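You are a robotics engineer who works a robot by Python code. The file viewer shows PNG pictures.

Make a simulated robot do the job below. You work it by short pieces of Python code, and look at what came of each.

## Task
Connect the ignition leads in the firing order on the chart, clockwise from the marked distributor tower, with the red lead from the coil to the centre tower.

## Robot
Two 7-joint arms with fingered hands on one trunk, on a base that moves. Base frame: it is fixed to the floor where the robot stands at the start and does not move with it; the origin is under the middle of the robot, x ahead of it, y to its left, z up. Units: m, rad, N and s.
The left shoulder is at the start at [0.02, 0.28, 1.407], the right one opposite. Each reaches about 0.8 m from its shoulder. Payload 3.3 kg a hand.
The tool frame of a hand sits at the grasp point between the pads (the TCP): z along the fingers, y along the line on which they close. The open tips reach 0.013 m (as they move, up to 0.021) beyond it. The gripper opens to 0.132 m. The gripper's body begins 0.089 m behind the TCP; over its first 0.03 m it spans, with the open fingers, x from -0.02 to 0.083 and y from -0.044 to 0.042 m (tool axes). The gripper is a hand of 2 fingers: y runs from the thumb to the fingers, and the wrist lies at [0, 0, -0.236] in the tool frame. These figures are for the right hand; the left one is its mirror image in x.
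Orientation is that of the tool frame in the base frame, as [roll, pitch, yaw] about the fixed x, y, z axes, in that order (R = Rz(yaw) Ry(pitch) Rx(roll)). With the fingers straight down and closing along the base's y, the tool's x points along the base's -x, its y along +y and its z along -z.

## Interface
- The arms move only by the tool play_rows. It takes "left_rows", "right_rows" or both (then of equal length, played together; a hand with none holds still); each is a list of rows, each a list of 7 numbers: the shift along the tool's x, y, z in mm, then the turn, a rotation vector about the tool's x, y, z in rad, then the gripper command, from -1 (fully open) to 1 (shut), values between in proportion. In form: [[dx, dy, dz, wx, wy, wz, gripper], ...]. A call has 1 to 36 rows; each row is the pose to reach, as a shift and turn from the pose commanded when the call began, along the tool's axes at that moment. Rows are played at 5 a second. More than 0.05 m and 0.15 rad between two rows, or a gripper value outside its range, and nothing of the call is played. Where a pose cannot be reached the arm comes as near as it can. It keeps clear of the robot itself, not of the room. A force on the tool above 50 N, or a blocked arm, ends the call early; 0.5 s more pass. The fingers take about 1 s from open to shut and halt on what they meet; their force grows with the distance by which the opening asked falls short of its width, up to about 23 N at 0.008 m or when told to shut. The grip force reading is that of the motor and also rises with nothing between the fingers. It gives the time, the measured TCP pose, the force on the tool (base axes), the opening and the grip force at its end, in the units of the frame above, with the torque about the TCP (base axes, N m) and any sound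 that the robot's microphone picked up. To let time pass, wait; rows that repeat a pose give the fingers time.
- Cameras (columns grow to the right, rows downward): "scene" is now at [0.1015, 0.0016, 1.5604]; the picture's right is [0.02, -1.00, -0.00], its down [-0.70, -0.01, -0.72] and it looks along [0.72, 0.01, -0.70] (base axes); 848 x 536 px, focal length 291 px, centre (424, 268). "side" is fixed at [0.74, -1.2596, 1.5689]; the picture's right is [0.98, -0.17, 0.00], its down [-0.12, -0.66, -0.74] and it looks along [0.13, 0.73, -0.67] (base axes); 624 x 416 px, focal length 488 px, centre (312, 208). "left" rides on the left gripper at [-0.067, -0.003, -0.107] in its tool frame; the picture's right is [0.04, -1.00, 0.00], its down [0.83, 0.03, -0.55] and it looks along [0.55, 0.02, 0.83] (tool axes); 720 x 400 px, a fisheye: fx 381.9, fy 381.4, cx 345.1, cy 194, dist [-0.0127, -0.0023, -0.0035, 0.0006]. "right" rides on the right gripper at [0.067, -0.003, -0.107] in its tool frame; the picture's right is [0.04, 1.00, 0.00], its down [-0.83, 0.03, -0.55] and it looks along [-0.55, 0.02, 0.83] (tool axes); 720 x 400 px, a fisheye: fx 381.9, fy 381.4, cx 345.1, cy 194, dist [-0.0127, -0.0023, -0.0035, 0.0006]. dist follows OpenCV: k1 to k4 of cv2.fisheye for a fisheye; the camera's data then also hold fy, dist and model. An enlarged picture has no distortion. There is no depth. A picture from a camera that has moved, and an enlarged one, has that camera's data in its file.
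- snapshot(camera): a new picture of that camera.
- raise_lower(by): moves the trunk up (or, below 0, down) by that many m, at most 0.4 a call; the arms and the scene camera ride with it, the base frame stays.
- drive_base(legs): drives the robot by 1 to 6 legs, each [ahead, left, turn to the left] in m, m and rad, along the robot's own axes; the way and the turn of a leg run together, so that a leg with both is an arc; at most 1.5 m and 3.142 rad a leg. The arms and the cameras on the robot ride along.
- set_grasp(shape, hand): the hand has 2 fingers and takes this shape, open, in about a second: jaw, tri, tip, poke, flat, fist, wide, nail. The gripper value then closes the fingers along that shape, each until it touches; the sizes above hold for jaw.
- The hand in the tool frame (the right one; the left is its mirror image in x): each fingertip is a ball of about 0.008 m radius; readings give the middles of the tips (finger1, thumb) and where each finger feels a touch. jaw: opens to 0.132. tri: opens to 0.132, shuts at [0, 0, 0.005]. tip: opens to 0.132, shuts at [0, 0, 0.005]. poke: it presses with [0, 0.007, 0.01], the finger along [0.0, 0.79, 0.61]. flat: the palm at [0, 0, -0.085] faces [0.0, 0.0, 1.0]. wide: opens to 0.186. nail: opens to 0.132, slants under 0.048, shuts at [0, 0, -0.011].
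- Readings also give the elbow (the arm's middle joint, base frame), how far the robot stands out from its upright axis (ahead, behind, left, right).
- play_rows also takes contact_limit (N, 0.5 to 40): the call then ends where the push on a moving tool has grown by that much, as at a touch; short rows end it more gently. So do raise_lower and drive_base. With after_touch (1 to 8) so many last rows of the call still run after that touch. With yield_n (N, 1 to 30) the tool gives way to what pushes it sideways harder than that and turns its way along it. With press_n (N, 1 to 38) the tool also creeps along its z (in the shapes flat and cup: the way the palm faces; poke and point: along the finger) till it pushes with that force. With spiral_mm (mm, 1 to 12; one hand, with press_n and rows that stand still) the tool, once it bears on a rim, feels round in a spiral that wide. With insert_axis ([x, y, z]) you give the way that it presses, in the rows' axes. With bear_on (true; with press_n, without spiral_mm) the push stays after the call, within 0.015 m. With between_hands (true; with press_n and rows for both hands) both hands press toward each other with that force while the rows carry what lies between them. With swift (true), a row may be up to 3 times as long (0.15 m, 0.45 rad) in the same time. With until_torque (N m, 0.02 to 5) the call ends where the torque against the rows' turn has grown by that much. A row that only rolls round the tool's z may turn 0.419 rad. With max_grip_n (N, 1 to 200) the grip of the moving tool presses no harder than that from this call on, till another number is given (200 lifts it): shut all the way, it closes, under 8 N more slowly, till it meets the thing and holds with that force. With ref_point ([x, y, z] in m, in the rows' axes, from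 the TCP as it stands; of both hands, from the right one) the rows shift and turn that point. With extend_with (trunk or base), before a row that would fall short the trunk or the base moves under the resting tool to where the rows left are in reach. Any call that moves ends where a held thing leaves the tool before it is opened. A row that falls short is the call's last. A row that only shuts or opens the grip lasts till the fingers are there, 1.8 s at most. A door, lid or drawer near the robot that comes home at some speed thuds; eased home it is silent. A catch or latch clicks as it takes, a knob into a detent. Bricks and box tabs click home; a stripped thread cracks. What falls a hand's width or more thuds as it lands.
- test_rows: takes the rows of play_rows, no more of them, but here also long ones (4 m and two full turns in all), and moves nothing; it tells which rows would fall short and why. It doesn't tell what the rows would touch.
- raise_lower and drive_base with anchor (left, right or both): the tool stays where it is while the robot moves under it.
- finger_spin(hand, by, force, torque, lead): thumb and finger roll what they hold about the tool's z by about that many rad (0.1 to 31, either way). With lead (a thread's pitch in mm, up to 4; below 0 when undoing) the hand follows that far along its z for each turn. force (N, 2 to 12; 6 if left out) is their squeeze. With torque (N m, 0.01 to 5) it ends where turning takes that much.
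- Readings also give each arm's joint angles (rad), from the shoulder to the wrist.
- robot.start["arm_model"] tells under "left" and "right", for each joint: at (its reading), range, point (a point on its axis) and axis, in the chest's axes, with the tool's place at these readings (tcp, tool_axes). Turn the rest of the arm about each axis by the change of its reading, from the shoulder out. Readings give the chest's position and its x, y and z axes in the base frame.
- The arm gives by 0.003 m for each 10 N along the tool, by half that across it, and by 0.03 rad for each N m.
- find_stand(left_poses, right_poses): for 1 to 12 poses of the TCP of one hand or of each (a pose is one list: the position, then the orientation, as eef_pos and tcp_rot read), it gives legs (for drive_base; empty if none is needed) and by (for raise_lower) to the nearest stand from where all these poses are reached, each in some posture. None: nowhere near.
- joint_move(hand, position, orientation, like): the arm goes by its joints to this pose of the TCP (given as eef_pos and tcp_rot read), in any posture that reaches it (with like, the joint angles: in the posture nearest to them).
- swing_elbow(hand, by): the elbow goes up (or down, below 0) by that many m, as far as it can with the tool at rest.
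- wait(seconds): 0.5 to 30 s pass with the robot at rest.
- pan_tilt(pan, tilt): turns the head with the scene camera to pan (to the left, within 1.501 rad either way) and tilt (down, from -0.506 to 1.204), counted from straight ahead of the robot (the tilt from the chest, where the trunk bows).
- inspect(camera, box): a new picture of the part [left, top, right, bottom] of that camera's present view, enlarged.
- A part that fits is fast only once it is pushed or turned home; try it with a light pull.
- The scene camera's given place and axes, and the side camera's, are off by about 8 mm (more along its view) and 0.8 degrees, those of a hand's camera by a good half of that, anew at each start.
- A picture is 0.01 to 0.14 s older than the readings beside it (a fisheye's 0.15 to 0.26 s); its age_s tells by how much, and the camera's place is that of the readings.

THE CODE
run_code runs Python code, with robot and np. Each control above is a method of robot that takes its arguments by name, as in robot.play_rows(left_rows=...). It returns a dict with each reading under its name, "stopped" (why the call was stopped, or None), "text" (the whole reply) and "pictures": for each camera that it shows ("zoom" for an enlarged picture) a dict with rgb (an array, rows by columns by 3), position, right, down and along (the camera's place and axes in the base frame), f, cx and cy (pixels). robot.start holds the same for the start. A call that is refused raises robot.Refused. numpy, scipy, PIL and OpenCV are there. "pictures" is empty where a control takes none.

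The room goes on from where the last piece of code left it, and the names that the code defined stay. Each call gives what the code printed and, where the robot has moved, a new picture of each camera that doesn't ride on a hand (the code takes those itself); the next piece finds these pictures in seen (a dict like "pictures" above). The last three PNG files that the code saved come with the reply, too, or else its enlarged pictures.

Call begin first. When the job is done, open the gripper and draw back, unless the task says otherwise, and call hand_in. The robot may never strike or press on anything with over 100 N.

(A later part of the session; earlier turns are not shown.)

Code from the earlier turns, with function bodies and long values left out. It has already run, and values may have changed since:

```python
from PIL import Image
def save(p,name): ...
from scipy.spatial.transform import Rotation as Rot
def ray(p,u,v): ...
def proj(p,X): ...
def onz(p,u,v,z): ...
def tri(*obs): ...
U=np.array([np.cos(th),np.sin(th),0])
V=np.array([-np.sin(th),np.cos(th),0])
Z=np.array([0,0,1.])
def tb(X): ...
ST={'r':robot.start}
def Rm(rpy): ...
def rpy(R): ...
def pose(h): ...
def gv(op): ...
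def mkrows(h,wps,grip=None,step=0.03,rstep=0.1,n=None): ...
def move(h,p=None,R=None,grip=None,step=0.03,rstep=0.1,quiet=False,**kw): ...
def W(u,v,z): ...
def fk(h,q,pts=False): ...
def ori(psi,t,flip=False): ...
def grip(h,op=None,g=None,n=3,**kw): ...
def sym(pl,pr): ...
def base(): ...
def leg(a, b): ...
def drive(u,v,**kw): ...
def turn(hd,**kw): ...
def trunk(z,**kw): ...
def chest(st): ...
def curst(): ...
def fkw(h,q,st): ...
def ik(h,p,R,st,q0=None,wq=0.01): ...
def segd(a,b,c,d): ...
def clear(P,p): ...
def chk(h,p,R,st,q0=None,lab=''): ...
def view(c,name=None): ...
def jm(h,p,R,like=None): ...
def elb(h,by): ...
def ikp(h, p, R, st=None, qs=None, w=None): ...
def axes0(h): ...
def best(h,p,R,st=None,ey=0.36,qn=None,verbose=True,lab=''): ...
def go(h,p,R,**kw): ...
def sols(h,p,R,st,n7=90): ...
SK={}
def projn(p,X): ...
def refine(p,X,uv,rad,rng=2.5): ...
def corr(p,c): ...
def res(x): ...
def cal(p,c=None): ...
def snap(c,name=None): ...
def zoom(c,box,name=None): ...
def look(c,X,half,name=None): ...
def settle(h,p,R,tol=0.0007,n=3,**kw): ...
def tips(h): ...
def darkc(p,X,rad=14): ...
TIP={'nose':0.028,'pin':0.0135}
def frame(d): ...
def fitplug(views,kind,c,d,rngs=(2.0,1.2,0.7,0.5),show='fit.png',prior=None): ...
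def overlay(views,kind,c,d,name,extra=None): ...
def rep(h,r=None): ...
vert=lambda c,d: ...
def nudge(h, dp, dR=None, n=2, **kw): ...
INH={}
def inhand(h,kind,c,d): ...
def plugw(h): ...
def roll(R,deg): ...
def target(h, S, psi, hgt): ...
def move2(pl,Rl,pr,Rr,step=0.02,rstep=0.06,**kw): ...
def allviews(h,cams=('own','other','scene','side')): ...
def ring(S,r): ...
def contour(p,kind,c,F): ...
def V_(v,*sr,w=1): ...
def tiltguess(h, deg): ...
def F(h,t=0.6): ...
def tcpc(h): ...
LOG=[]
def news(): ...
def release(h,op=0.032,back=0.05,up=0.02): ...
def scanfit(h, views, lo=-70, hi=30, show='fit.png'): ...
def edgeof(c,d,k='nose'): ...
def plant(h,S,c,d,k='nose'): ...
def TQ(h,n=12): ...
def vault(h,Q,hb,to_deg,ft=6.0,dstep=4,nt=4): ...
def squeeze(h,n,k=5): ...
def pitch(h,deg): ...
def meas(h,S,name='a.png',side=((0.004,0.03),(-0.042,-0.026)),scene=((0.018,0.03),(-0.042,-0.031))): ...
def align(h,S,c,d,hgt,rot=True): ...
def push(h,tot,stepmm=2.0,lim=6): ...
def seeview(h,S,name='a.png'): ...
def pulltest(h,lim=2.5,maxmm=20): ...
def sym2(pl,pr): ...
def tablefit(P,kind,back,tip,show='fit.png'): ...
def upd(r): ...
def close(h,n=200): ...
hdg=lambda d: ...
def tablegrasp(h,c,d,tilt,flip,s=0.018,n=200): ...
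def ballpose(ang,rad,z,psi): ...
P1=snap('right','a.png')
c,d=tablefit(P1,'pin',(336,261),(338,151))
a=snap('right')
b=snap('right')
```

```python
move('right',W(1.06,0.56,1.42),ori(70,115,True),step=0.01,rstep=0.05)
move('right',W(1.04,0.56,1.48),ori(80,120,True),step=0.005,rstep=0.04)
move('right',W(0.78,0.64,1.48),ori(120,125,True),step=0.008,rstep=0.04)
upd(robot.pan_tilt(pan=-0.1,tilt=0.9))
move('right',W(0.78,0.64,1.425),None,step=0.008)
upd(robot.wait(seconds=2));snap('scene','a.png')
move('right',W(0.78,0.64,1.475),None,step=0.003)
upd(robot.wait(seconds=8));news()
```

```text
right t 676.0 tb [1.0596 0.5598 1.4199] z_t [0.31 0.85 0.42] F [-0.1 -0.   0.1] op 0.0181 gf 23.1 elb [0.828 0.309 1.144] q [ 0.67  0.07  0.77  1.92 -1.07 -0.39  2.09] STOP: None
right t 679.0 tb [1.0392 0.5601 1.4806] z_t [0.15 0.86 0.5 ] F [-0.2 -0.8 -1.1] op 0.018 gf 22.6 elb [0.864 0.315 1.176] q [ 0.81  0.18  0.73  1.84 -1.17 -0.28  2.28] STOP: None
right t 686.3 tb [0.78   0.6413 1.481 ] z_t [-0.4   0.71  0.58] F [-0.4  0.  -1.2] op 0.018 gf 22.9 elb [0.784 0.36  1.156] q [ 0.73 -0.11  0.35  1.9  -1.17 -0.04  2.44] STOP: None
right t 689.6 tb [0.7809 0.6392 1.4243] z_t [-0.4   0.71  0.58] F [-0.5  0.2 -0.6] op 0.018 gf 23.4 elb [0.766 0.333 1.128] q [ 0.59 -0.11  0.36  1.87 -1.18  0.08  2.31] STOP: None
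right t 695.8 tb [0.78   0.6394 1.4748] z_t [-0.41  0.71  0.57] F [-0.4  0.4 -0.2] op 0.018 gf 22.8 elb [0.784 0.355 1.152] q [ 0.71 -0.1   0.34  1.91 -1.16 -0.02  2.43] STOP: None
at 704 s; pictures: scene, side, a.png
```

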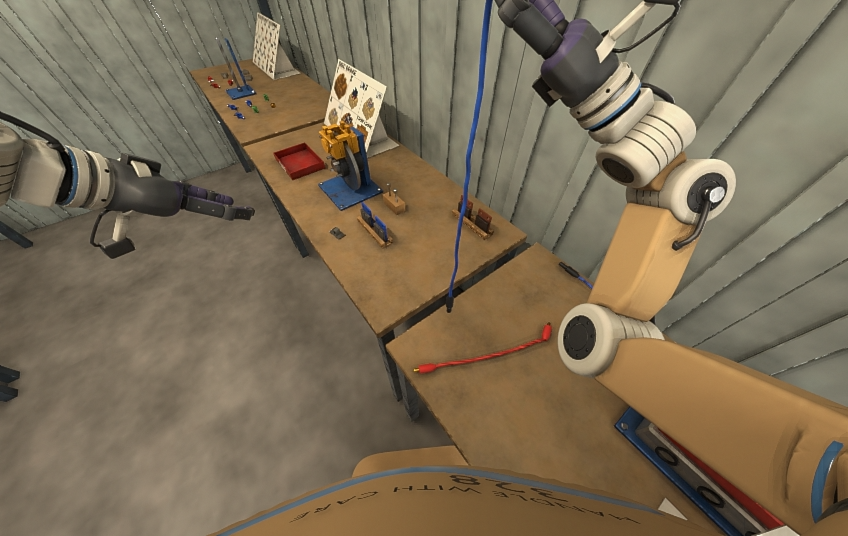

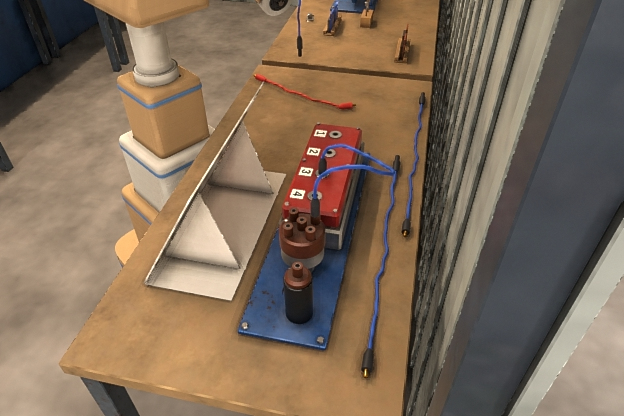

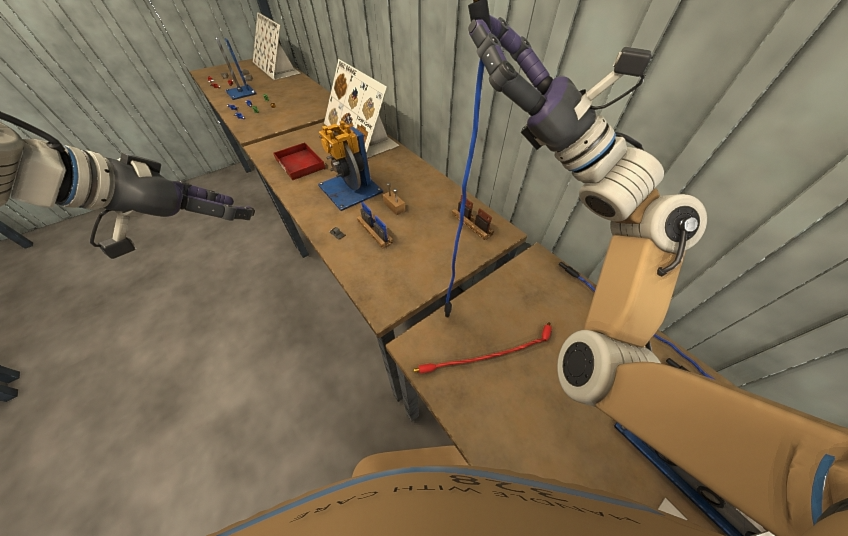

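```python
s=snap('scene');d=snap('side');X,e=tri((s,450,302),(d,299.5,43));print(tb(X),e)
def hdir(psi): return np.cos(np.radians(psi))*U+np.sin(np.radians(psi))*V
psiL=25;RL=ori(psiL,30,True);hd=hdir(psiL)
grip('left',0.045)
go('left',X-hd*0.10+Z*0.08,RL,qn=ST['r']['left_joint angles'])
move('left',X-hd*0.04+Z*0.003,RL,step=0.012)
upd(robot.wait(seconds=10))
PL=snap('left','a.png');PS=look('scene',X,30);PD=look('side',X,22)
c,d=fitplug([PL,PD],'nose',X-Z*0.012,-Z,rngs=(6,4,3,2,1.2,.7,.5),show=None)
overlay([PL,PS,PD],'nose',c,d,'fit.png',extra=tips('left'))
```

```text
[0.7811 0.6386 0.8951] [0.5, 0.5]
   best left mg 0.32 q [ 1.26 -0.08 -1.66  1.52 -1.14 -0.73  0.85] elb [0.4  0.67 1.27] wr [0.58 0.55 1.18] chart [0.767, 0.597, 0.548, 0.519] fkerr 0.0012
left t 706.9 tb [0.6913 0.5968 0.9755] z_t [ 0.45  0.21 -0.87] F [-0.2  0.6 -0.1] op 0.0457 gf 0.1 elb [0.396 0.669 1.26 ] q [ 1.24 -0.07 -1.62  1.54 -1.17 -0.76  0.84] STOP: None
left t 709.2 tb [0.7463 0.6209 0.8987] z_t [ 0.46  0.21 -0.86] F [-0.3 -0.2 -0.3] op 0.0457 gf 0.1 elb [0.422 0.625 1.232] q [ 1.13 -0.22 -1.78  0.99 -0.74 -0.57  0.42] STOP: None
fit nose face [0.7838 0.6363 0.8784] dir [ 0.013 -0.022 -1.   ] med res mm 0.07
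at 719 s; pictures: scene, side, a.png, fit.png
```

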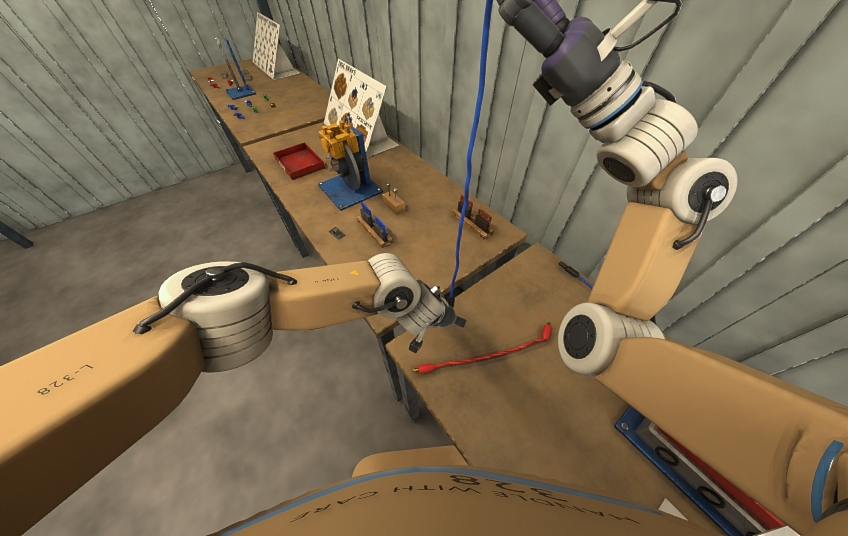

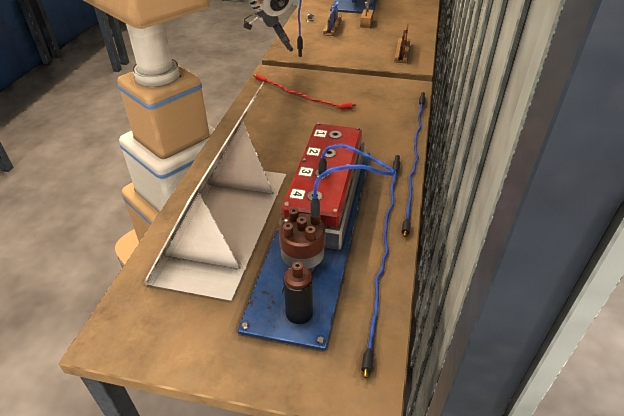

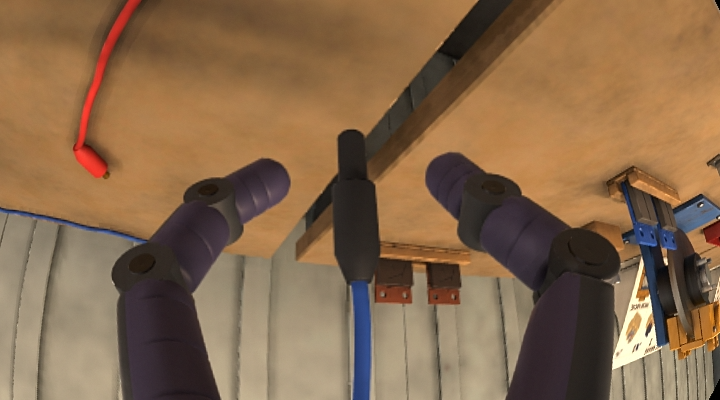

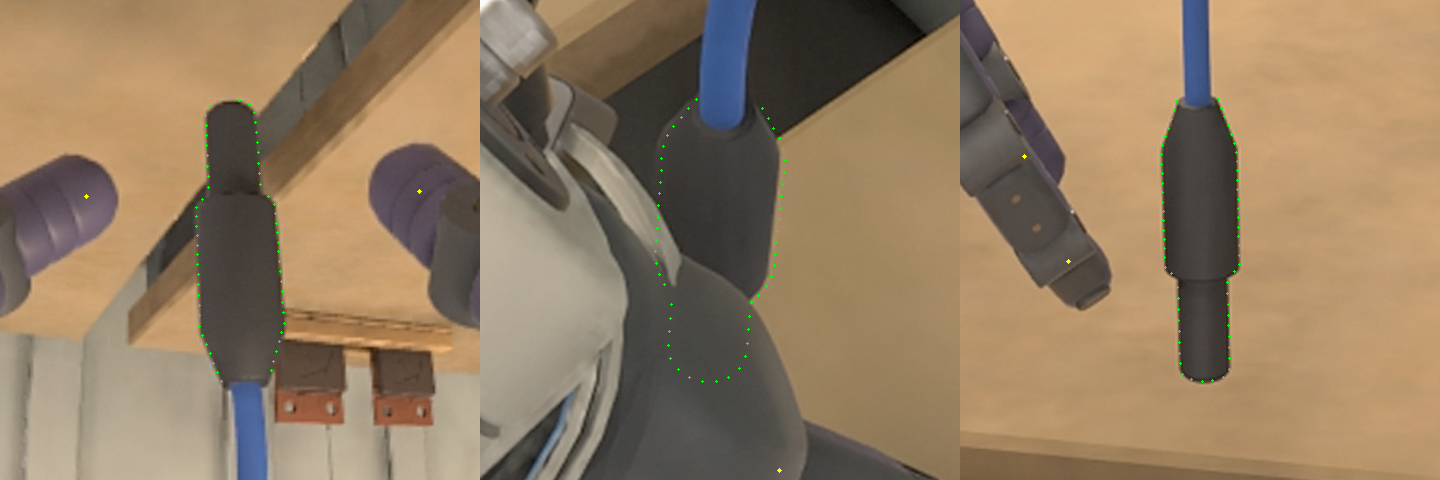

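```python
def ownfit(h,kind,c,d,n=3,show=None):
    out=[]
    for i in range(n):
        upd(robot.wait(seconds=0.5));a=snap(h)
        import io,contextlib
        with contextlib.redirect_stdout(io.StringIO()): c,d=fitplug([a],kind,c,d,rngs=(3,2,1.2,.7,.5,.5),prior=vert,show=show if i==n-1 else None)
        out.append(c)
    out=np.array(out);print('  spread mm',((out.max(0)-out.min(0))*1000).round(1),'dir',tb(d).round(3));return out.mean(0),d
def hanggrasp(h,kind,c,d,s=0.018):
    R=pose(h)[1];ref=np.array([0,-0.0005,0.0038])
    grip(h,0.034)
    e=c-d*s-(tcpc(h)+R@ref);nudge(h,e,n=8);upd(robot.wait(seconds=4))
    for it in range(4):
        c,d=ownfit(h,kind,c,d,show='fit.png');e=c-d*s-(tcpc(h)+R@ref);print('offset',tb(e)*1000)
        if np.linalg.norm(e)<0.0009: break
        nudge(h,e,n=3);upd(robot.wait(seconds=2))
    close(h);upd(robot.wait(seconds=0.5));print(ST['r'][h+'_finger_force'],ST['r'].get(h+'_touch'))
    c,d=ownfit(h,kind,c,d,n=1,show='fit.png');inhand(h,kind,c,d);return c,d
def inhand(h,kind,c,d):
    p=tcpc(h);R=pose(h)[1];INH[h]=(kind,R.T@(c-p),R.T@d);print('in hand',h,kind,(INH[h][1]*1000).round(1),INH[h][2].round(3),'b %.1f'%np.degrees(np.arctan2(abs(INH[h][2][0]),INH[h][2][2])))
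def plugw(h):
    p=tcpc(h);R=pose(h)[1];k,c,d=INH[h];return p+R@c,R@d
cl,dl=hanggrasp('left','nose',c,d);news()
```

```text
spread mm [0.1 0.  0.1] dir [ 0.019 -0.019 -1.   ]
offset [26.0216 10.8331  1.3776]
  spread mm [0.1 0.  0.2] dir [ 0.018 -0.02  -1.   ]
offset [26.073  10.8575  1.3661]
  spread mm [0.1 0.  0. ] dir [ 0.019 -0.019 -1.   ]
offset [26.0118 10.8339  1.3533]
  spread mm [0.1 0.  0.1] dir [ 0.018 -0.02  -1.   ]
offset [26.0912 10.8707  1.3257]
left t 743.7 tb [0.7541 0.6236 0.8997] z_t [ 0.46  0.21 -0.86] F [0.2 0.1 0.1] op 0.0001 gf 23.1 elb [0.428 0.619 1.233] q [ 1.13 -0.26 -1.78  0.92 -0.73 -0.54  0.39] STOP: None
   >> left_mean force: [-0.08, 0.0, 0.06]
   touch None tips [[0.0002, 0.003, 0.0042], [0.0, -0.0054, 0.0045]]
23.5 None
  spread mm [0. 0. 0.] dir [ 0.011 -0.023 -1.   ]
in hand left nose [16.4  1.1 32.5] [-0.504  0.024  0.864] b 30.2
   NEWS (721.6, "left hand out of reach, approached as far as the arm can: row 3 (row 3: the arm would meet the robot's body; short by 0.004 m and 0.0 rad)")
   NEWS (727.4, "left hand out of reach, approached as far as the arm can: row 1 (row 1: the arm would meet the robot's body; short by 0.008 m and 0.0 rad)")
   NEWS (731.2, "left hand out of reach, approached as far as the arm can: row 1 (row 1: the arm would meet the robot's body; short by 0.009 m and 0.0 rad)")
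   NEWS (735.0, "left hand out of reach, approached as far as the arm can: row 1 (row 1: the arm would meet the robot's body; short by 0.01 m and 0.0 rad)")
   NEWS (738.8, "left hand out of reach, approached as far as the arm can: row 1 (row 1: the arm would meet the robot's body; short by 0.01 m and 0.0 rad)")
at 745 s; pictures: scene, side, fit.png
```

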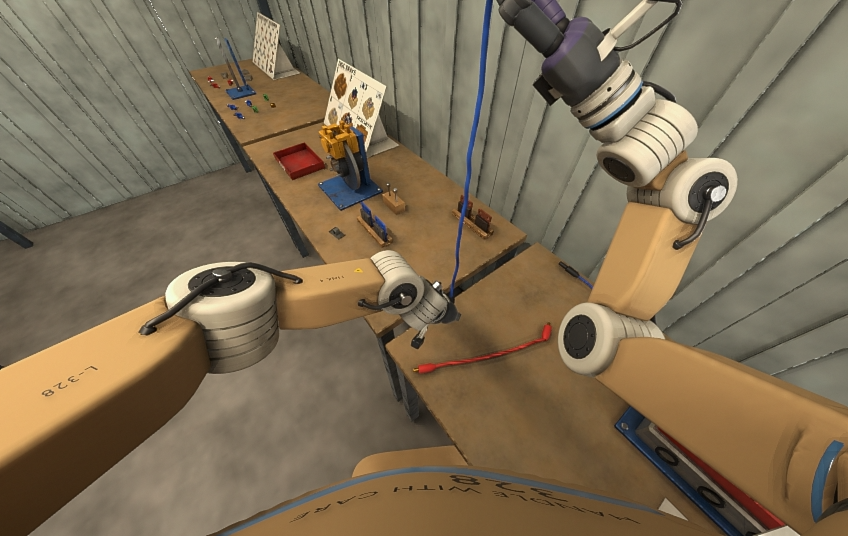

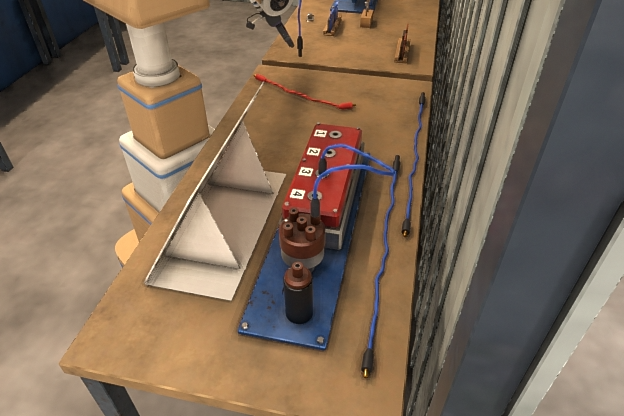

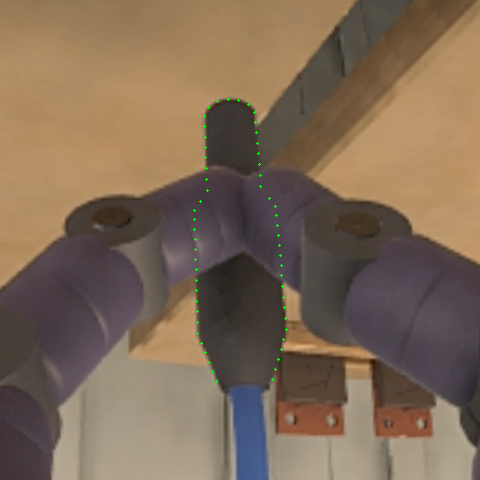

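```python
def hanggrasp(h,kind,c,d,s=0.018):
    R=pose(h)[1];ref=np.array([0,-0.0005,0.0038])
    grip(h,0.034)
    e=c-d*s-(tcpc(h)+R@ref);nudge(h,e,n=8);upd(robot.wait(seconds=4))
    for it in range(5):
        c,d=ownfit(h,kind,c,d,show='fit.png');e=c-d*s-(tcpc(h)+R@ref);print('offset',tb(e)*1000)
        if np.linalg.norm(e)<0.001: break
        if any('out of reach' in l for t,l in LOG): news();raise Exception('reach')
        nudge(h,e,n=3);upd(robot.wait(seconds=2))
    if np.linalg.norm(e)>0.002: raise Exception('not centred')
    close(h);upd(robot.wait(seconds=0.5));print(ST['r'][h+'_finger_force'],ST['r'].get(h+'_touch'))
    c,d=ownfit(h,kind,c,d,n=1,show='fit.png');inhand(h,kind,c,d);return c,d
grip('left',0.04,n=5)
sh=W(-0.09,0.015,0)
move('left',pose('left')[0]+sh-hd*0.02,ori(15,30,True),step=0.015)
nudge('right',sh,n=30);rep('right');upd(robot.wait(seconds=15))
X=cl+sh;PL=snap('left','a.png');PD=look('side',X,22)
c,d=fitplug([PL,PD],'nose',X,-Z,rngs=(6,4,3,2,1.2,.7,.5));news()
```

```text
left t 748.9 tb [0.6461 0.6306 0.8997] z_t [ 0.49  0.13 -0.86] F [-0.5 -0.8  0.1] op 0.0392 gf 0.0 elb [0.333 0.702 1.239] q [ 1.19  0.17 -1.88  1.57 -0.66 -0.64  0.36] STOP: None
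right t 755.3 tb [0.6903 0.6546 1.477 ] z_t [-0.4   0.71  0.58] F [-0.2 -0.3 -0.4] op 0.0185 gf 23.4 elb [0.738 0.348 1.138] q [ 0.59 -0.19  0.02  2.04 -0.9  -0.17  2.34] STOP: None
fit nose face [0.6927 0.6518 0.8785] dir [ 0.011 -0.024 -1.   ] med res mm 0.05
at 770 s; pictures: scene, side, a.png, fit.png
```

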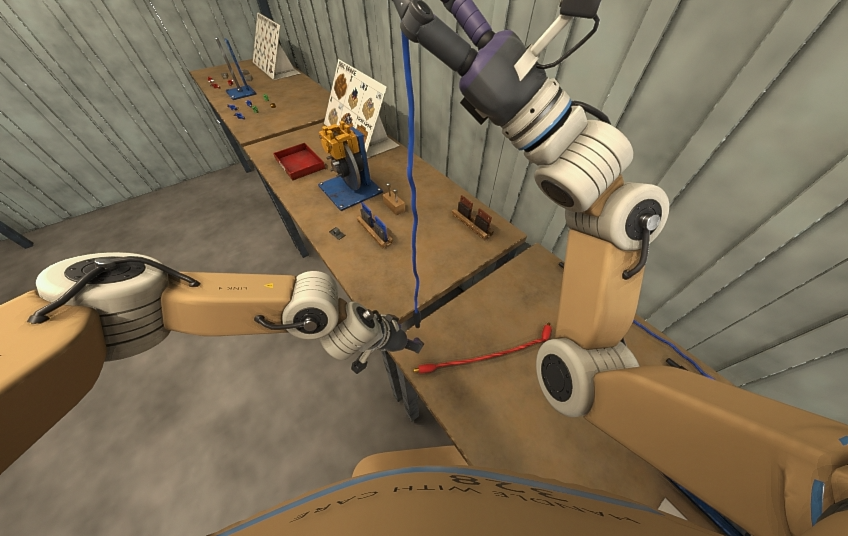

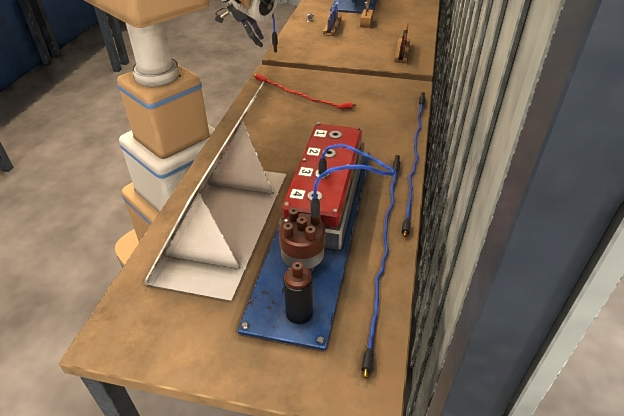

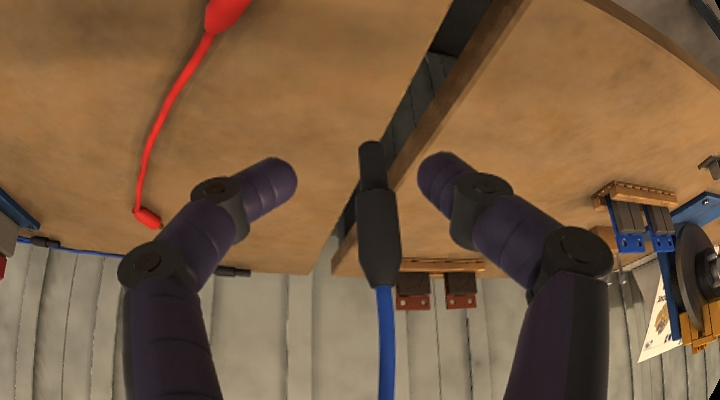

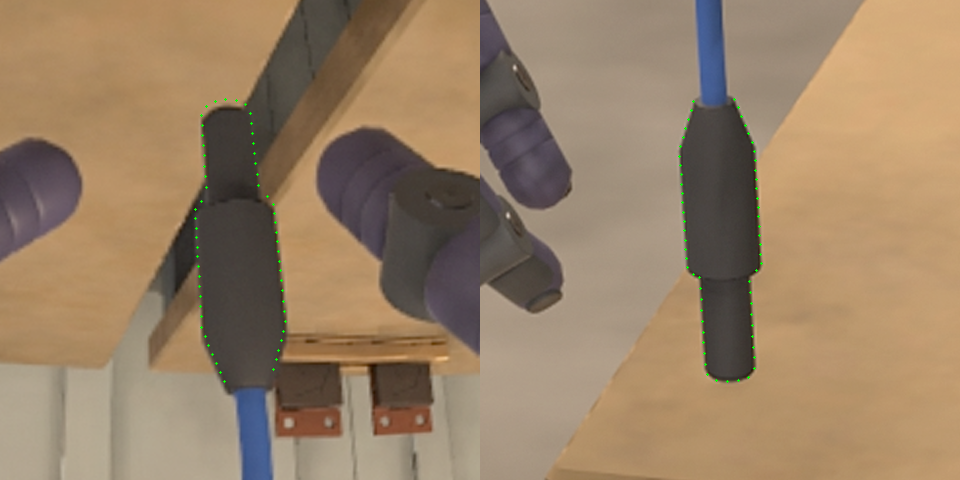

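```python
R=pose('left')[1];e=c-tcpc('left');nudge('left',R[:,1]*(e@R[:,1]),n=3)
cl,dl=hanggrasp('left','nose',c,d);news()
```

```text
spread mm [0.1 0.  0. ] dir [ 0.016 -0.023 -1.   ]
offset [-2.2693 -0.0465  1.7339]
  spread mm [0.1 0.  0. ] dir [ 0.015 -0.025 -1.   ]
offset [-0.1137 -0.5307  0.2303]
left t 786.9 tb [0.6889 0.6528 0.9004] z_t [ 0.49  0.13 -0.86] F [-0.2 -0.7  0.8] op 0.0171 gf 23.0 elb [0.366 0.685 1.241] q [ 1.19  0.06 -1.85  1.32 -0.66 -0.5   0.29] STOP: None
   >> left_mean force: [0.1, 0.02, 0.01]
   touch [[-0.001, 0.0075, 0.0042], [-0.0004, -0.0098, 0.0043]] tips [[-0.0003, 0.0124, 0.0039], [-0.0004, -0.0164, 0.0046]]
22.9 [[0.0002, 0.0078, 0.0044], [-0.0001, -0.0097, 0.0042]]
  spread mm [0. 0. 0.] dir [ 0.011 -0.019 -1.   ]
in hand left nose [-8.9 -0.5 17.9] [-0.498  0.021  0.867] b 29.9
at 788 s; pictures: scene, side, fit.png
```

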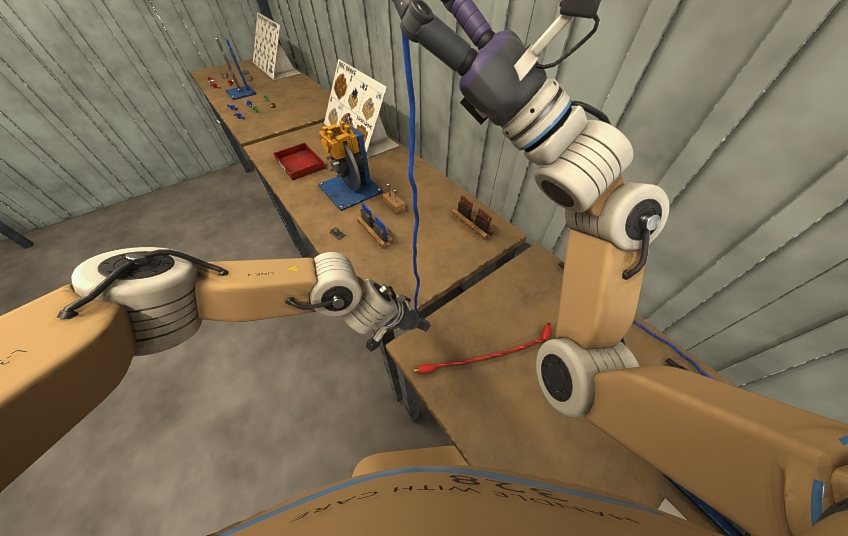

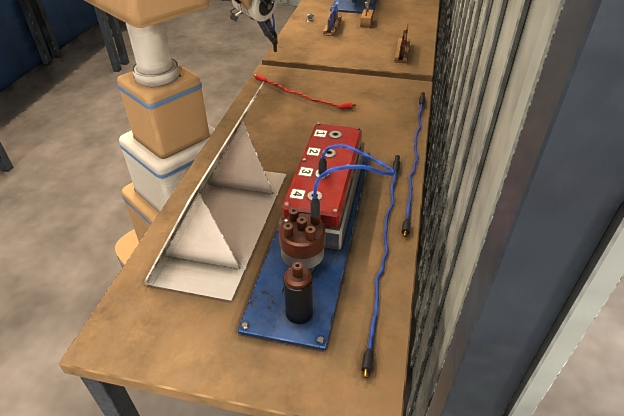

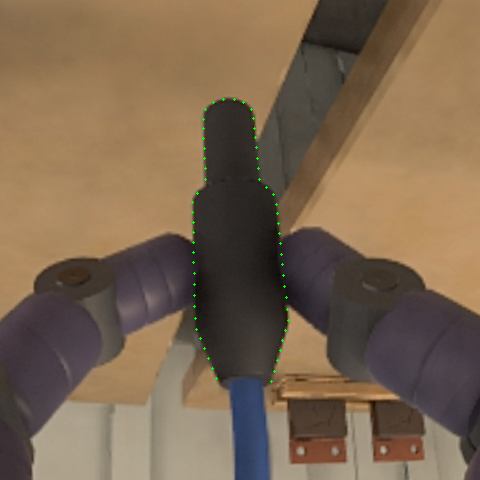

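```python
def target(h,S,psi,hgt):
    k,c,d=INH[h];b=np.degrees(np.arctan2(abs(d[0]),d[2]));R0=ori(psi,b,h=='left');dw=R0@d;ax=np.cross(dw,-Z);s=np.linalg.norm(ax)
    R=Rot.from_rotvec(ax/max(s,1e-9)*np.arcsin(s)).as_matrix()@R0
    return S+Z*hgt-R@(c+d*TIP[k]),R
for st in ([0.46,-0.16,0,1.32],[0.46,-0.16,-10,1.32],[0.46,-0.16,-15,1.36]):
    for psi in (-5,8):
        p,R=target('left',SK['w4'],psi,-0.028);best('left',p,R,st,lab=f'{st} {psi}')
    best('left',p+Z*0.2,R,st,lab='    high')
    best('right',W(0.99,-0.12,1.47),ori(50,120,True),st,lab='    R');best('right',W(0.97,-0.12,1.62),ori(50,125,True),st,lab='    R high')
    best('right',SK['BR']+Z*0.02,ori(40,33),st,lab='    BR')
```

```text
[0.46, -0.16, 0, 1.32] -5   best left mg 0.41 q [ 1.04  0.   -1.16  1.   -0.95 -0.97  0.32] elb [0.74 0.1  1.18] wr [ 0.88 -0.1   1.12] chart [0.182, 0.14, 0.101, 0.083] fkerr 0.0011
[0.46, -0.16, 0, 1.32] 8   best left mg 0.31 q [ 0.88 -0.09 -0.9   0.97 -0.66 -1.29  0.05] elb [0.72 0.07 1.15] wr [ 0.88 -0.12  1.12] chart [0.172, 0.112, 0.101, 0.084] fkerr 0.0009
    high   best left mg 0.10 q [ 0.99 -0.2  -0.74  1.35  0.35 -1.91 -1.05] elb [0.73 0.04 1.18] wr [ 0.88 -0.12  1.32] chart [0.188, 0.188, 0.242, 0.182] fkerr 0.0007
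    R   best right mg 0.55 q [ 1.06  0.16 -0.79  1.71  0.01 -0.27  2.45] elb [ 0.75 -0.47  1.2 ] wr [ 0.86 -0.28  1.35] chart [0.232, 0.228, 0.277, 0.323] fkerr 0.0003
    R high   best right mg 0.42 q [ 1.38  0.05 -0.65  1.58 -0.12 -0.4   2.58] elb [ 0.77 -0.44  1.29] wr [ 0.85 -0.27  1.48] chart [0.285, 0.285, 0.405, 0.455] fkerr 0.0004
    BR   best right mg 0.64 q [ 1.3   0.26 -1.53  1.11 -0.83 -0.25 -0.02] elb [ 0.76 -0.49  1.24] wr [ 0.93 -0.32  1.15] chart [0.275, 0.191, 0.147, 0.13] fkerr 0.0013
[0.46, -0.16, -10, 1.32] -5   best left mg 0.55 q [ 0.68  0.15 -0.65  1.36 -0.9  -1.36  0.02] elb [0.73 0.1  1.11] wr [ 0.88 -0.1   1.12] chart [0.133, 0.096, 0.1, 0.082] fkerr 0.0008
[0.46, -0.16, -10, 1.32] 8   best left mg 0.49 q [ 0.77  0.09 -0.73  1.23 -0.98 -1.43  0.35] elb [0.75 0.08 1.12] wr [ 0.88 -0.12  1.12] chart [0.133, 0.105, 0.101, 0.084] fkerr 0.0008
    high   best left mg 0.35 q [ 2.13 -0.01 -2.22  1.51 -1.1   0.09  1.78] elb [0.78 0.04 1.46] wr [ 0.88 -0.12  1.32] chart [0.404, 0.349, 0.295, 0.182] fkerr 0.0012
    R   best right mg 0.42 q [ 1.22  0.01 -0.99  1.45  0.1  -0.1   2.58] elb [ 0.71 -0.47  1.23] wr [ 0.86 -0.28  1.35] chart [0.276, 0.261, 0.284, 0.323] fkerr 0.0004
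    R high   best right mg 0.31 q [ 1.49 -0.09 -0.8   1.33 -0.03 -0.2   2.68] elb [ 0.73 -0.44  1.32] wr [ 0.85 -0.27  1.48] chart [0.327, 0.327, 0.41, 0.455] fkerr 0.0004
    BR   best right mg 0.28 q [ 1.41 -0.12 -1.9   0.68 -0.67  0.13  0.05] elb [ 0.72 -0.43  1.26] wr [ 0.93 -0.32  1.15] chart [0.28, 0.186, 0.148, 0.13] fkerr 0.0015
[0.46, -0.16, -15, 1.36] -5   best left mg 0.56 q [ 0.71  0.31 -0.88  1.37 -0.91 -1.21  0.28] elb [0.76 0.12 1.16] wr [ 0.88 -0.1   1.12] chart [0.151, 0.125, 0.101, 0.082] fkerr 0.0009
[0.46, -0.16, -15, 1.36] 8   best left mg 0.56 q [ 0.73  0.22 -0.85  1.27 -0.91 -1.35  0.45] elb [0.76 0.09 1.16] wr [ 0.88 -0.12  1.12] chart [0.147, 0.123, 0.101, 0.084] fkerr 0.0008
    high   best left mg 0.34 q [ 2.05  0.1  -2.23  1.64 -1.13 -0.05  1.88] elb [0.81 0.04 1.48] wr [ 0.88 -0.12  1.32] chart [0.418, 0.355, 0.295, 0.182] fkerr 0.0011
    R   best right mg 0.35 q [ 1.23 -0.05 -1.16  1.31  0.24  0.03  2.65] elb [ 0.69 -0.47  1.27] wr [ 0.86 -0.28  1.35] chart [0.317, 0.283, 0.289, 0.323] fkerr 0.0004
    R high   best right mg 0.26 q [ 1.47 -0.13 -0.98  1.27  0.11 -0.1   2.75] elb [ 0.7  -0.45  1.35] wr [ 0.85 -0.27  1.48] chart [0.366, 0.366, 0.413, 0.455] fkerr 0.0004
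    BR   no solution
at 788 s; pictures: none, as the robot has not moved
```

```python
def rel(a,l,z):
    b=base();h=np.radians(b[2]);return W(b[0]+a*np.cos(h)-l*np.sin(h),b[1]+a*np.sin(h)+l*np.cos(h),z)
hd0=base()[2]
move2(rel(0.47,0.02,1.02),ori(hd0-35,30,True),rel(0.47,0.01,1.58),ori(hd0+60,125,True),step=0.012)
move2(rel(0.49,0.03,1.11),ori(hd0-30,30,True),rel(0.49,0.01,1.665),ori(hd0+58,125,True),step=0.012)
news();snap('left','a.png');
```

```text
left t 790.9 tb [0.6686 0.7055 1.0216] z_t [ 0.45  0.19 -0.87] F [ 0.2 -0.9 -0.4] op 0.0171 gf 22.3 elb [0.342 0.719 1.317] q [ 1.44  0.19 -1.66  1.56 -1.04 -0.47  0.63] STOP: None
right t 790.9 tb [0.676  0.7025 1.5779] z_t [-0.39  0.72  0.57] F [-0.5 -0.3 -0.5] op 0.0177 gf 22.7 elb [0.768 0.409 1.217] q [ 0.96 -0.2  -0.11  1.82 -0.71 -0.33  2.38] STOP: None
left t 793.6 tb [0.6675 0.7287 1.108 ] z_t [ 0.44  0.24 -0.86] F [-0.6 -0.5 -0.8] op 0.0171 gf 22.7 elb [0.341 0.722 1.366] q [ 1.61  0.19 -1.53  1.58 -1.26 -0.36  0.8 ] STOP: None
right t 793.6 tb [0.6856 0.716  1.6671] z_t [-0.36  0.74  0.57] F [ 0.3  0.4 -0.3] op 0.0177 gf 23.2 elb [0.781 0.438 1.295] q [ 1.25 -0.21 -0.08  1.61 -0.68 -0.41  2.42] STOP: None
at 794 s; pictures: scene, side, a.png
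```

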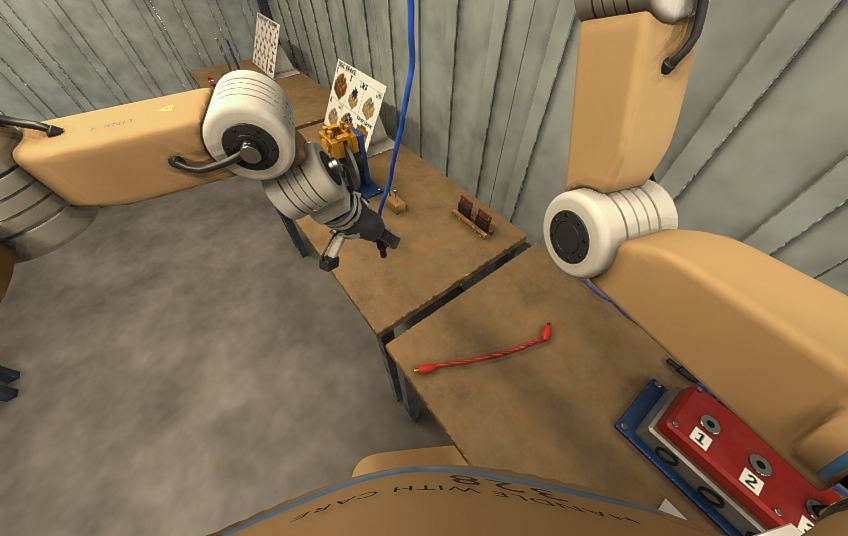

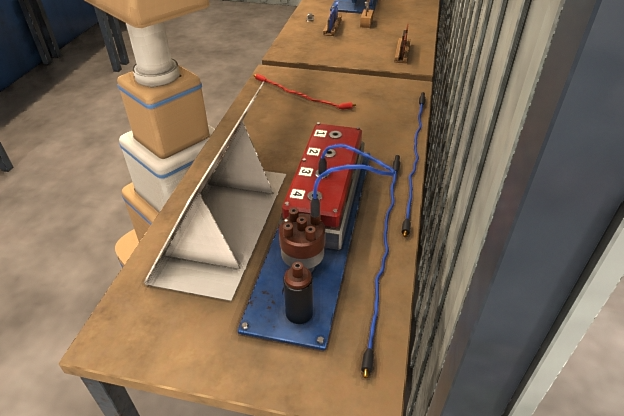

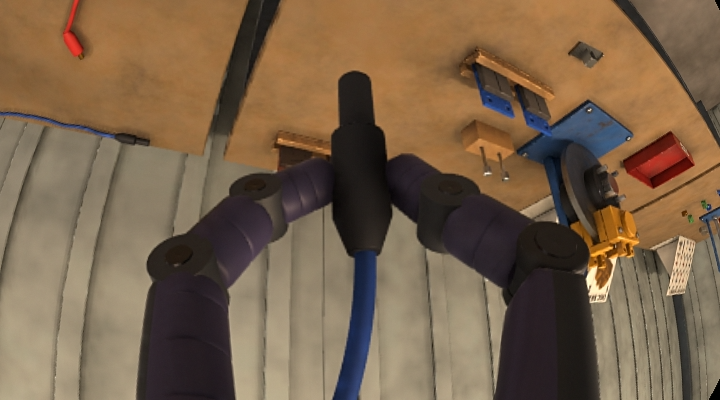

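```python
drive(0.28,0.28);turn(-8);drive(0.28,-0.15);drive(0.455,-0.15)
upd(robot.pan_tilt(pan=0.14,tilt=0.9));rep('left');rep('right')
snap('left','a.png');news()
```

```text
base [ 0.2819  0.2808 58.3009] stop None
base [ 0.2831  0.2794 -6.6725] stop None
base [ 0.284  -0.1434 -5.9849] stop None
base [ 0.4558 -0.1563 -6.2141] stop None
left t 805.0 tb [ 0.9456 -0.1698  1.1085] z_t [ 0.41 -0.3  -0.86] F [ 0.7  0.2 -0.9] op 0.0173 gf 22.7 elb [0.8   0.124 1.371] q [ 1.61  0.19 -1.53  1.58 -1.26 -0.36  0.79] STOP: None
right t 805.0 tb [ 0.9417 -0.1888  1.6659] z_t [0.51 0.64 0.57] F [0.1 0.  0.3] op 0.0176 gf 22.8 elb [ 0.73  -0.398  1.294] q [ 1.25 -0.21 -0.08  1.61 -0.68 -0.41  2.42] STOP: None
at 805 s; pictures: scene, side, a.png
```

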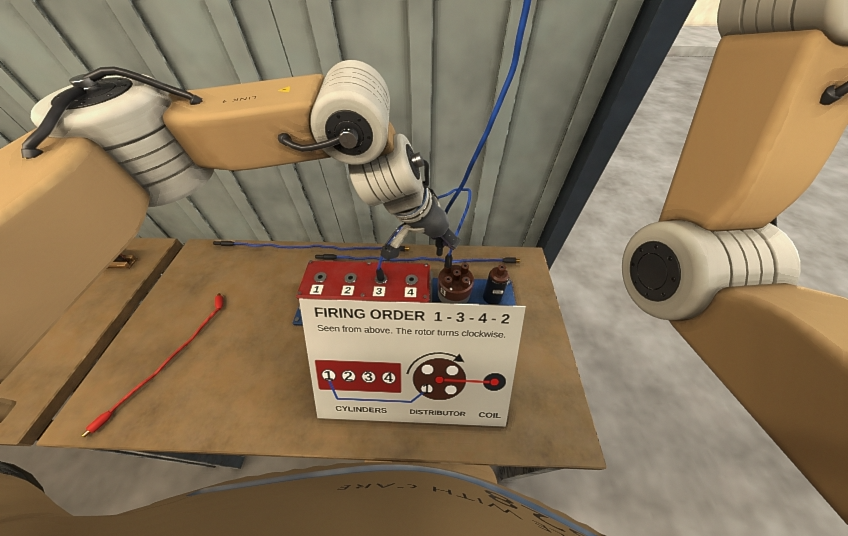

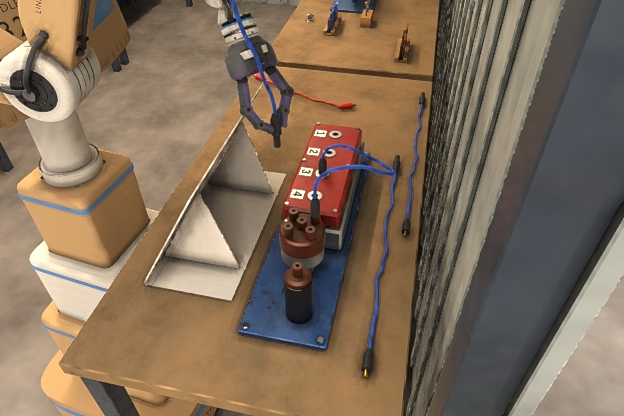

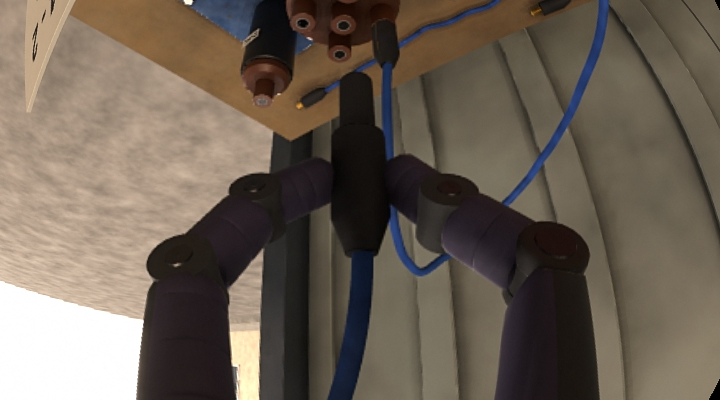

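```python
pl,Rl=target('left',SK['w4'],-3,0.012);Rr=ori(50,122,True)
move2(pl+Z*0.12,Rl,W(0.99,-0.125,pl[2]+0.12+0.56),Rr,step=0.012,rstep=0.05)
move2(pl+Z*0.04,Rl,W(0.995,-0.115,pl[2]+0.04+0.565),Rr,step=0.01,contact_limit=5)
move2(pl,Rl,W(0.995,-0.115,pl[2]+0.565),Rr,step=0.008,contact_limit=5)
upd(robot.wait(seconds=1))
def meas2(h,S,name='a.png',side=None,scene=None):
    VV=allviews(h,('own','scene','side'));k=INH[h][0];c,d=plugw(h)
    vs=[VV['own']]+([V_(VV['side'],*side)] if side else [])+([V_(VV['scene'],*scene)] if scene else [])
    d0=d.copy();c,d=fitplug(vs,k,c,d,rngs=(2.5,2,1.2,.7,.5),show=None,prior=lambda c,d:(d-d0)*6);inhand(h,k,c,d)
    overlay(list(VV.values()),k,c,d,name,extra=ring(S,0.0066 if k=='nose' else 0.004))
    print('tilt %.1f'%np.degrees(np.arccos(-d[2])),'tip-socket',tb(c+d*TIP[k]-S)*1000);return c,d
cl,dl=meas2('left',SK['w4']);news()
```

```text
left t 808.6 tb [ 1.0001 -0.1015  1.0763] z_t [ 0.5  -0.01 -0.87] F [ 0.1  0.8 -0.2] op 0.0172 gf 23.1 elb [0.796 0.09  1.38 ] q [ 1.68  0.08 -1.78  1.34 -1.28 -0.36  1.3 ] STOP: None
right t 808.6 tb [ 0.9903 -0.1263  1.6361] z_t [0.55 0.65 0.53] F [-0.3 -0.3  0.1] op 0.0176 gf 23.0 elb [ 0.732 -0.388  1.306] q [ 1.3  -0.22 -0.32  1.37 -0.41 -0.3   2.31] STOP: None
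left t 812.3 tb [ 0.9991 -0.1043  0.996 ] z_t [ 0.5  -0.01 -0.87] F [ 0.5 -0.7 -0.2] op 0.0172 gf 23.0 elb [0.795 0.083 1.331] q [ 1.5   0.05 -1.87  1.23 -1.11 -0.47  1.21] STOP: None
right t 812.3 tb [ 0.9948 -0.1152  1.5617] z_t [0.54 0.64 0.54] F [-0.8  0.6 -0.7] op 0.0176 gf 23.7 elb [ 0.712 -0.387  1.249] q [ 1.08 -0.22 -0.41  1.45 -0.33 -0.2   2.2 ] STOP: None
left t 814.4 tb [ 1.0002 -0.1014  0.9568] z_t [ 0.5  -0.01 -0.87] F [ 0.1  0.  -0.6] op 0.0172 gf 22.7 elb [0.79  0.078 1.303] q [ 1.42  0.04 -1.92  1.15 -1.   -0.49  1.14] STOP: None
right t 814.4 tb [ 0.994  -0.1119  1.5197] z_t [0.54 0.65 0.53] F [ 0.4 -0.8 -0.3] op 0.0176 gf 22.4 elb [ 0.7   -0.386  1.22 ] q [ 0.98 -0.2  -0.44  1.48 -0.32 -0.15  2.15] STOP: None
fit nose face [ 1.0033 -0.0996  0.9355] dir [-0.004  0.03  -1.   ] med res mm 0.03
in hand left nose [-9.1 -1.2 17.9] [-0.504 -0.009  0.864] b 30.3
tilt 1.7 tip-socket [ 1.6099  3.276  11.7553]
at 815 s; pictures: scene, side, a.png
```

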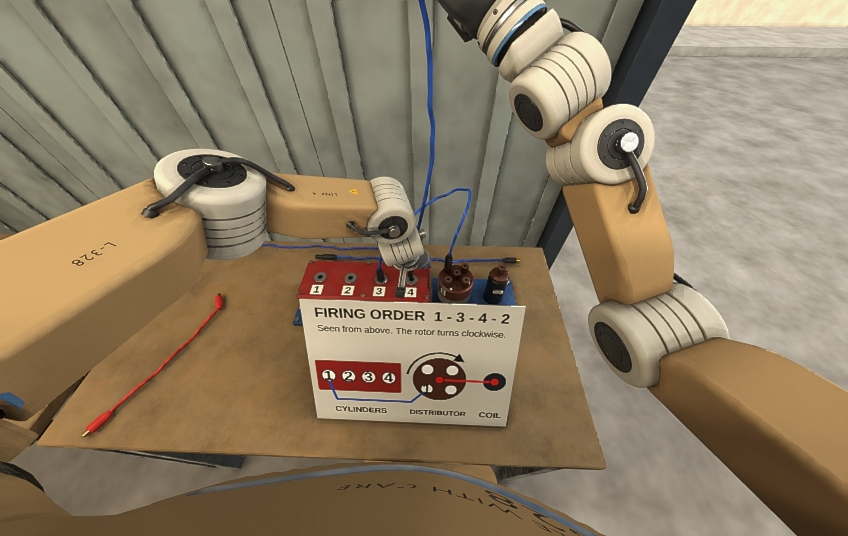

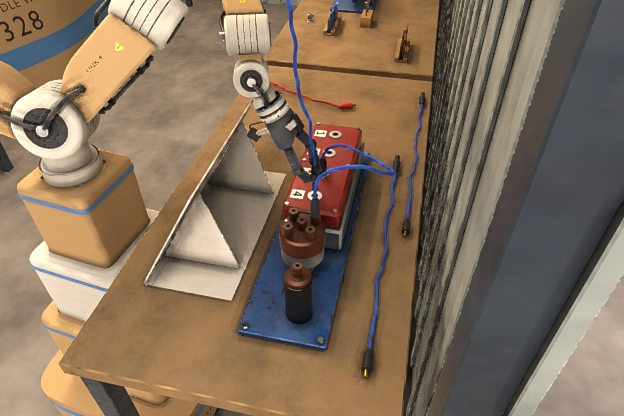

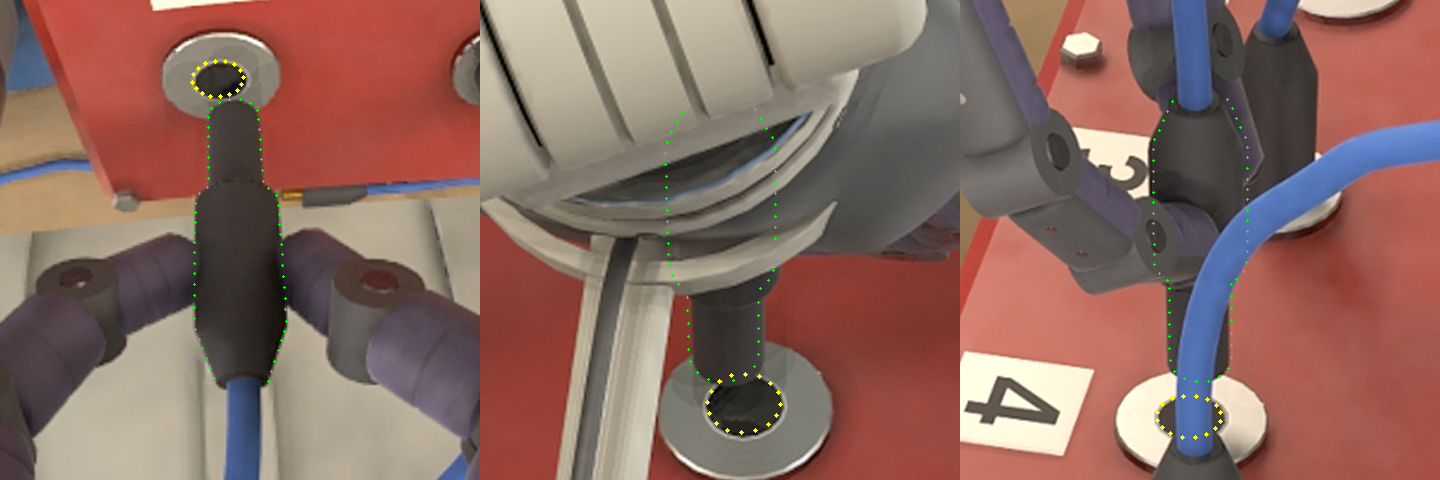

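```python
nudge('right',-Z*0.035,n=6)
print(align('left',SK['w4'],cl,dl,0.004))
cl,dl=meas2('left',SK['w4'],scene=((0.008,0.03),))
e=SK['w4']-(cl+dl*0.028)
if np.hypot(e[0],e[1])>0.0007: nudge('left',e*[1,1,0])
push('left',24,3,7)
seeview('left',SK['w4'],'b.png');
```

```text
[-0.11 -0.19 -0.42]
fit nose face [ 0.9981 -0.1017  0.9287] dir [-0.073  0.008 -0.997] med res mm 0.03
in hand left nose [-9.8 -1.7 17.6] [-0.56  -0.013  0.828] b 34.1
tilt 4.2 tip-socket [-5.4777  0.5563  4.9687]
cmd 3.0 moved [ 1.4 -1.6 -3.6] F [ 0.28 -0.08 -0.52] gf 22.3 None
cmd 6.0 moved [ 2.3 -0.7 -4.1] F [-0.02  0.95  3.42] gf 23.1 None
cmd 9.0 moved [ 2.4 -0.7 -4.4] F [-0.45  1.24 10.47] gf 23.2 None
at 823 s; pictures: scene, side, a.png, b.png
```

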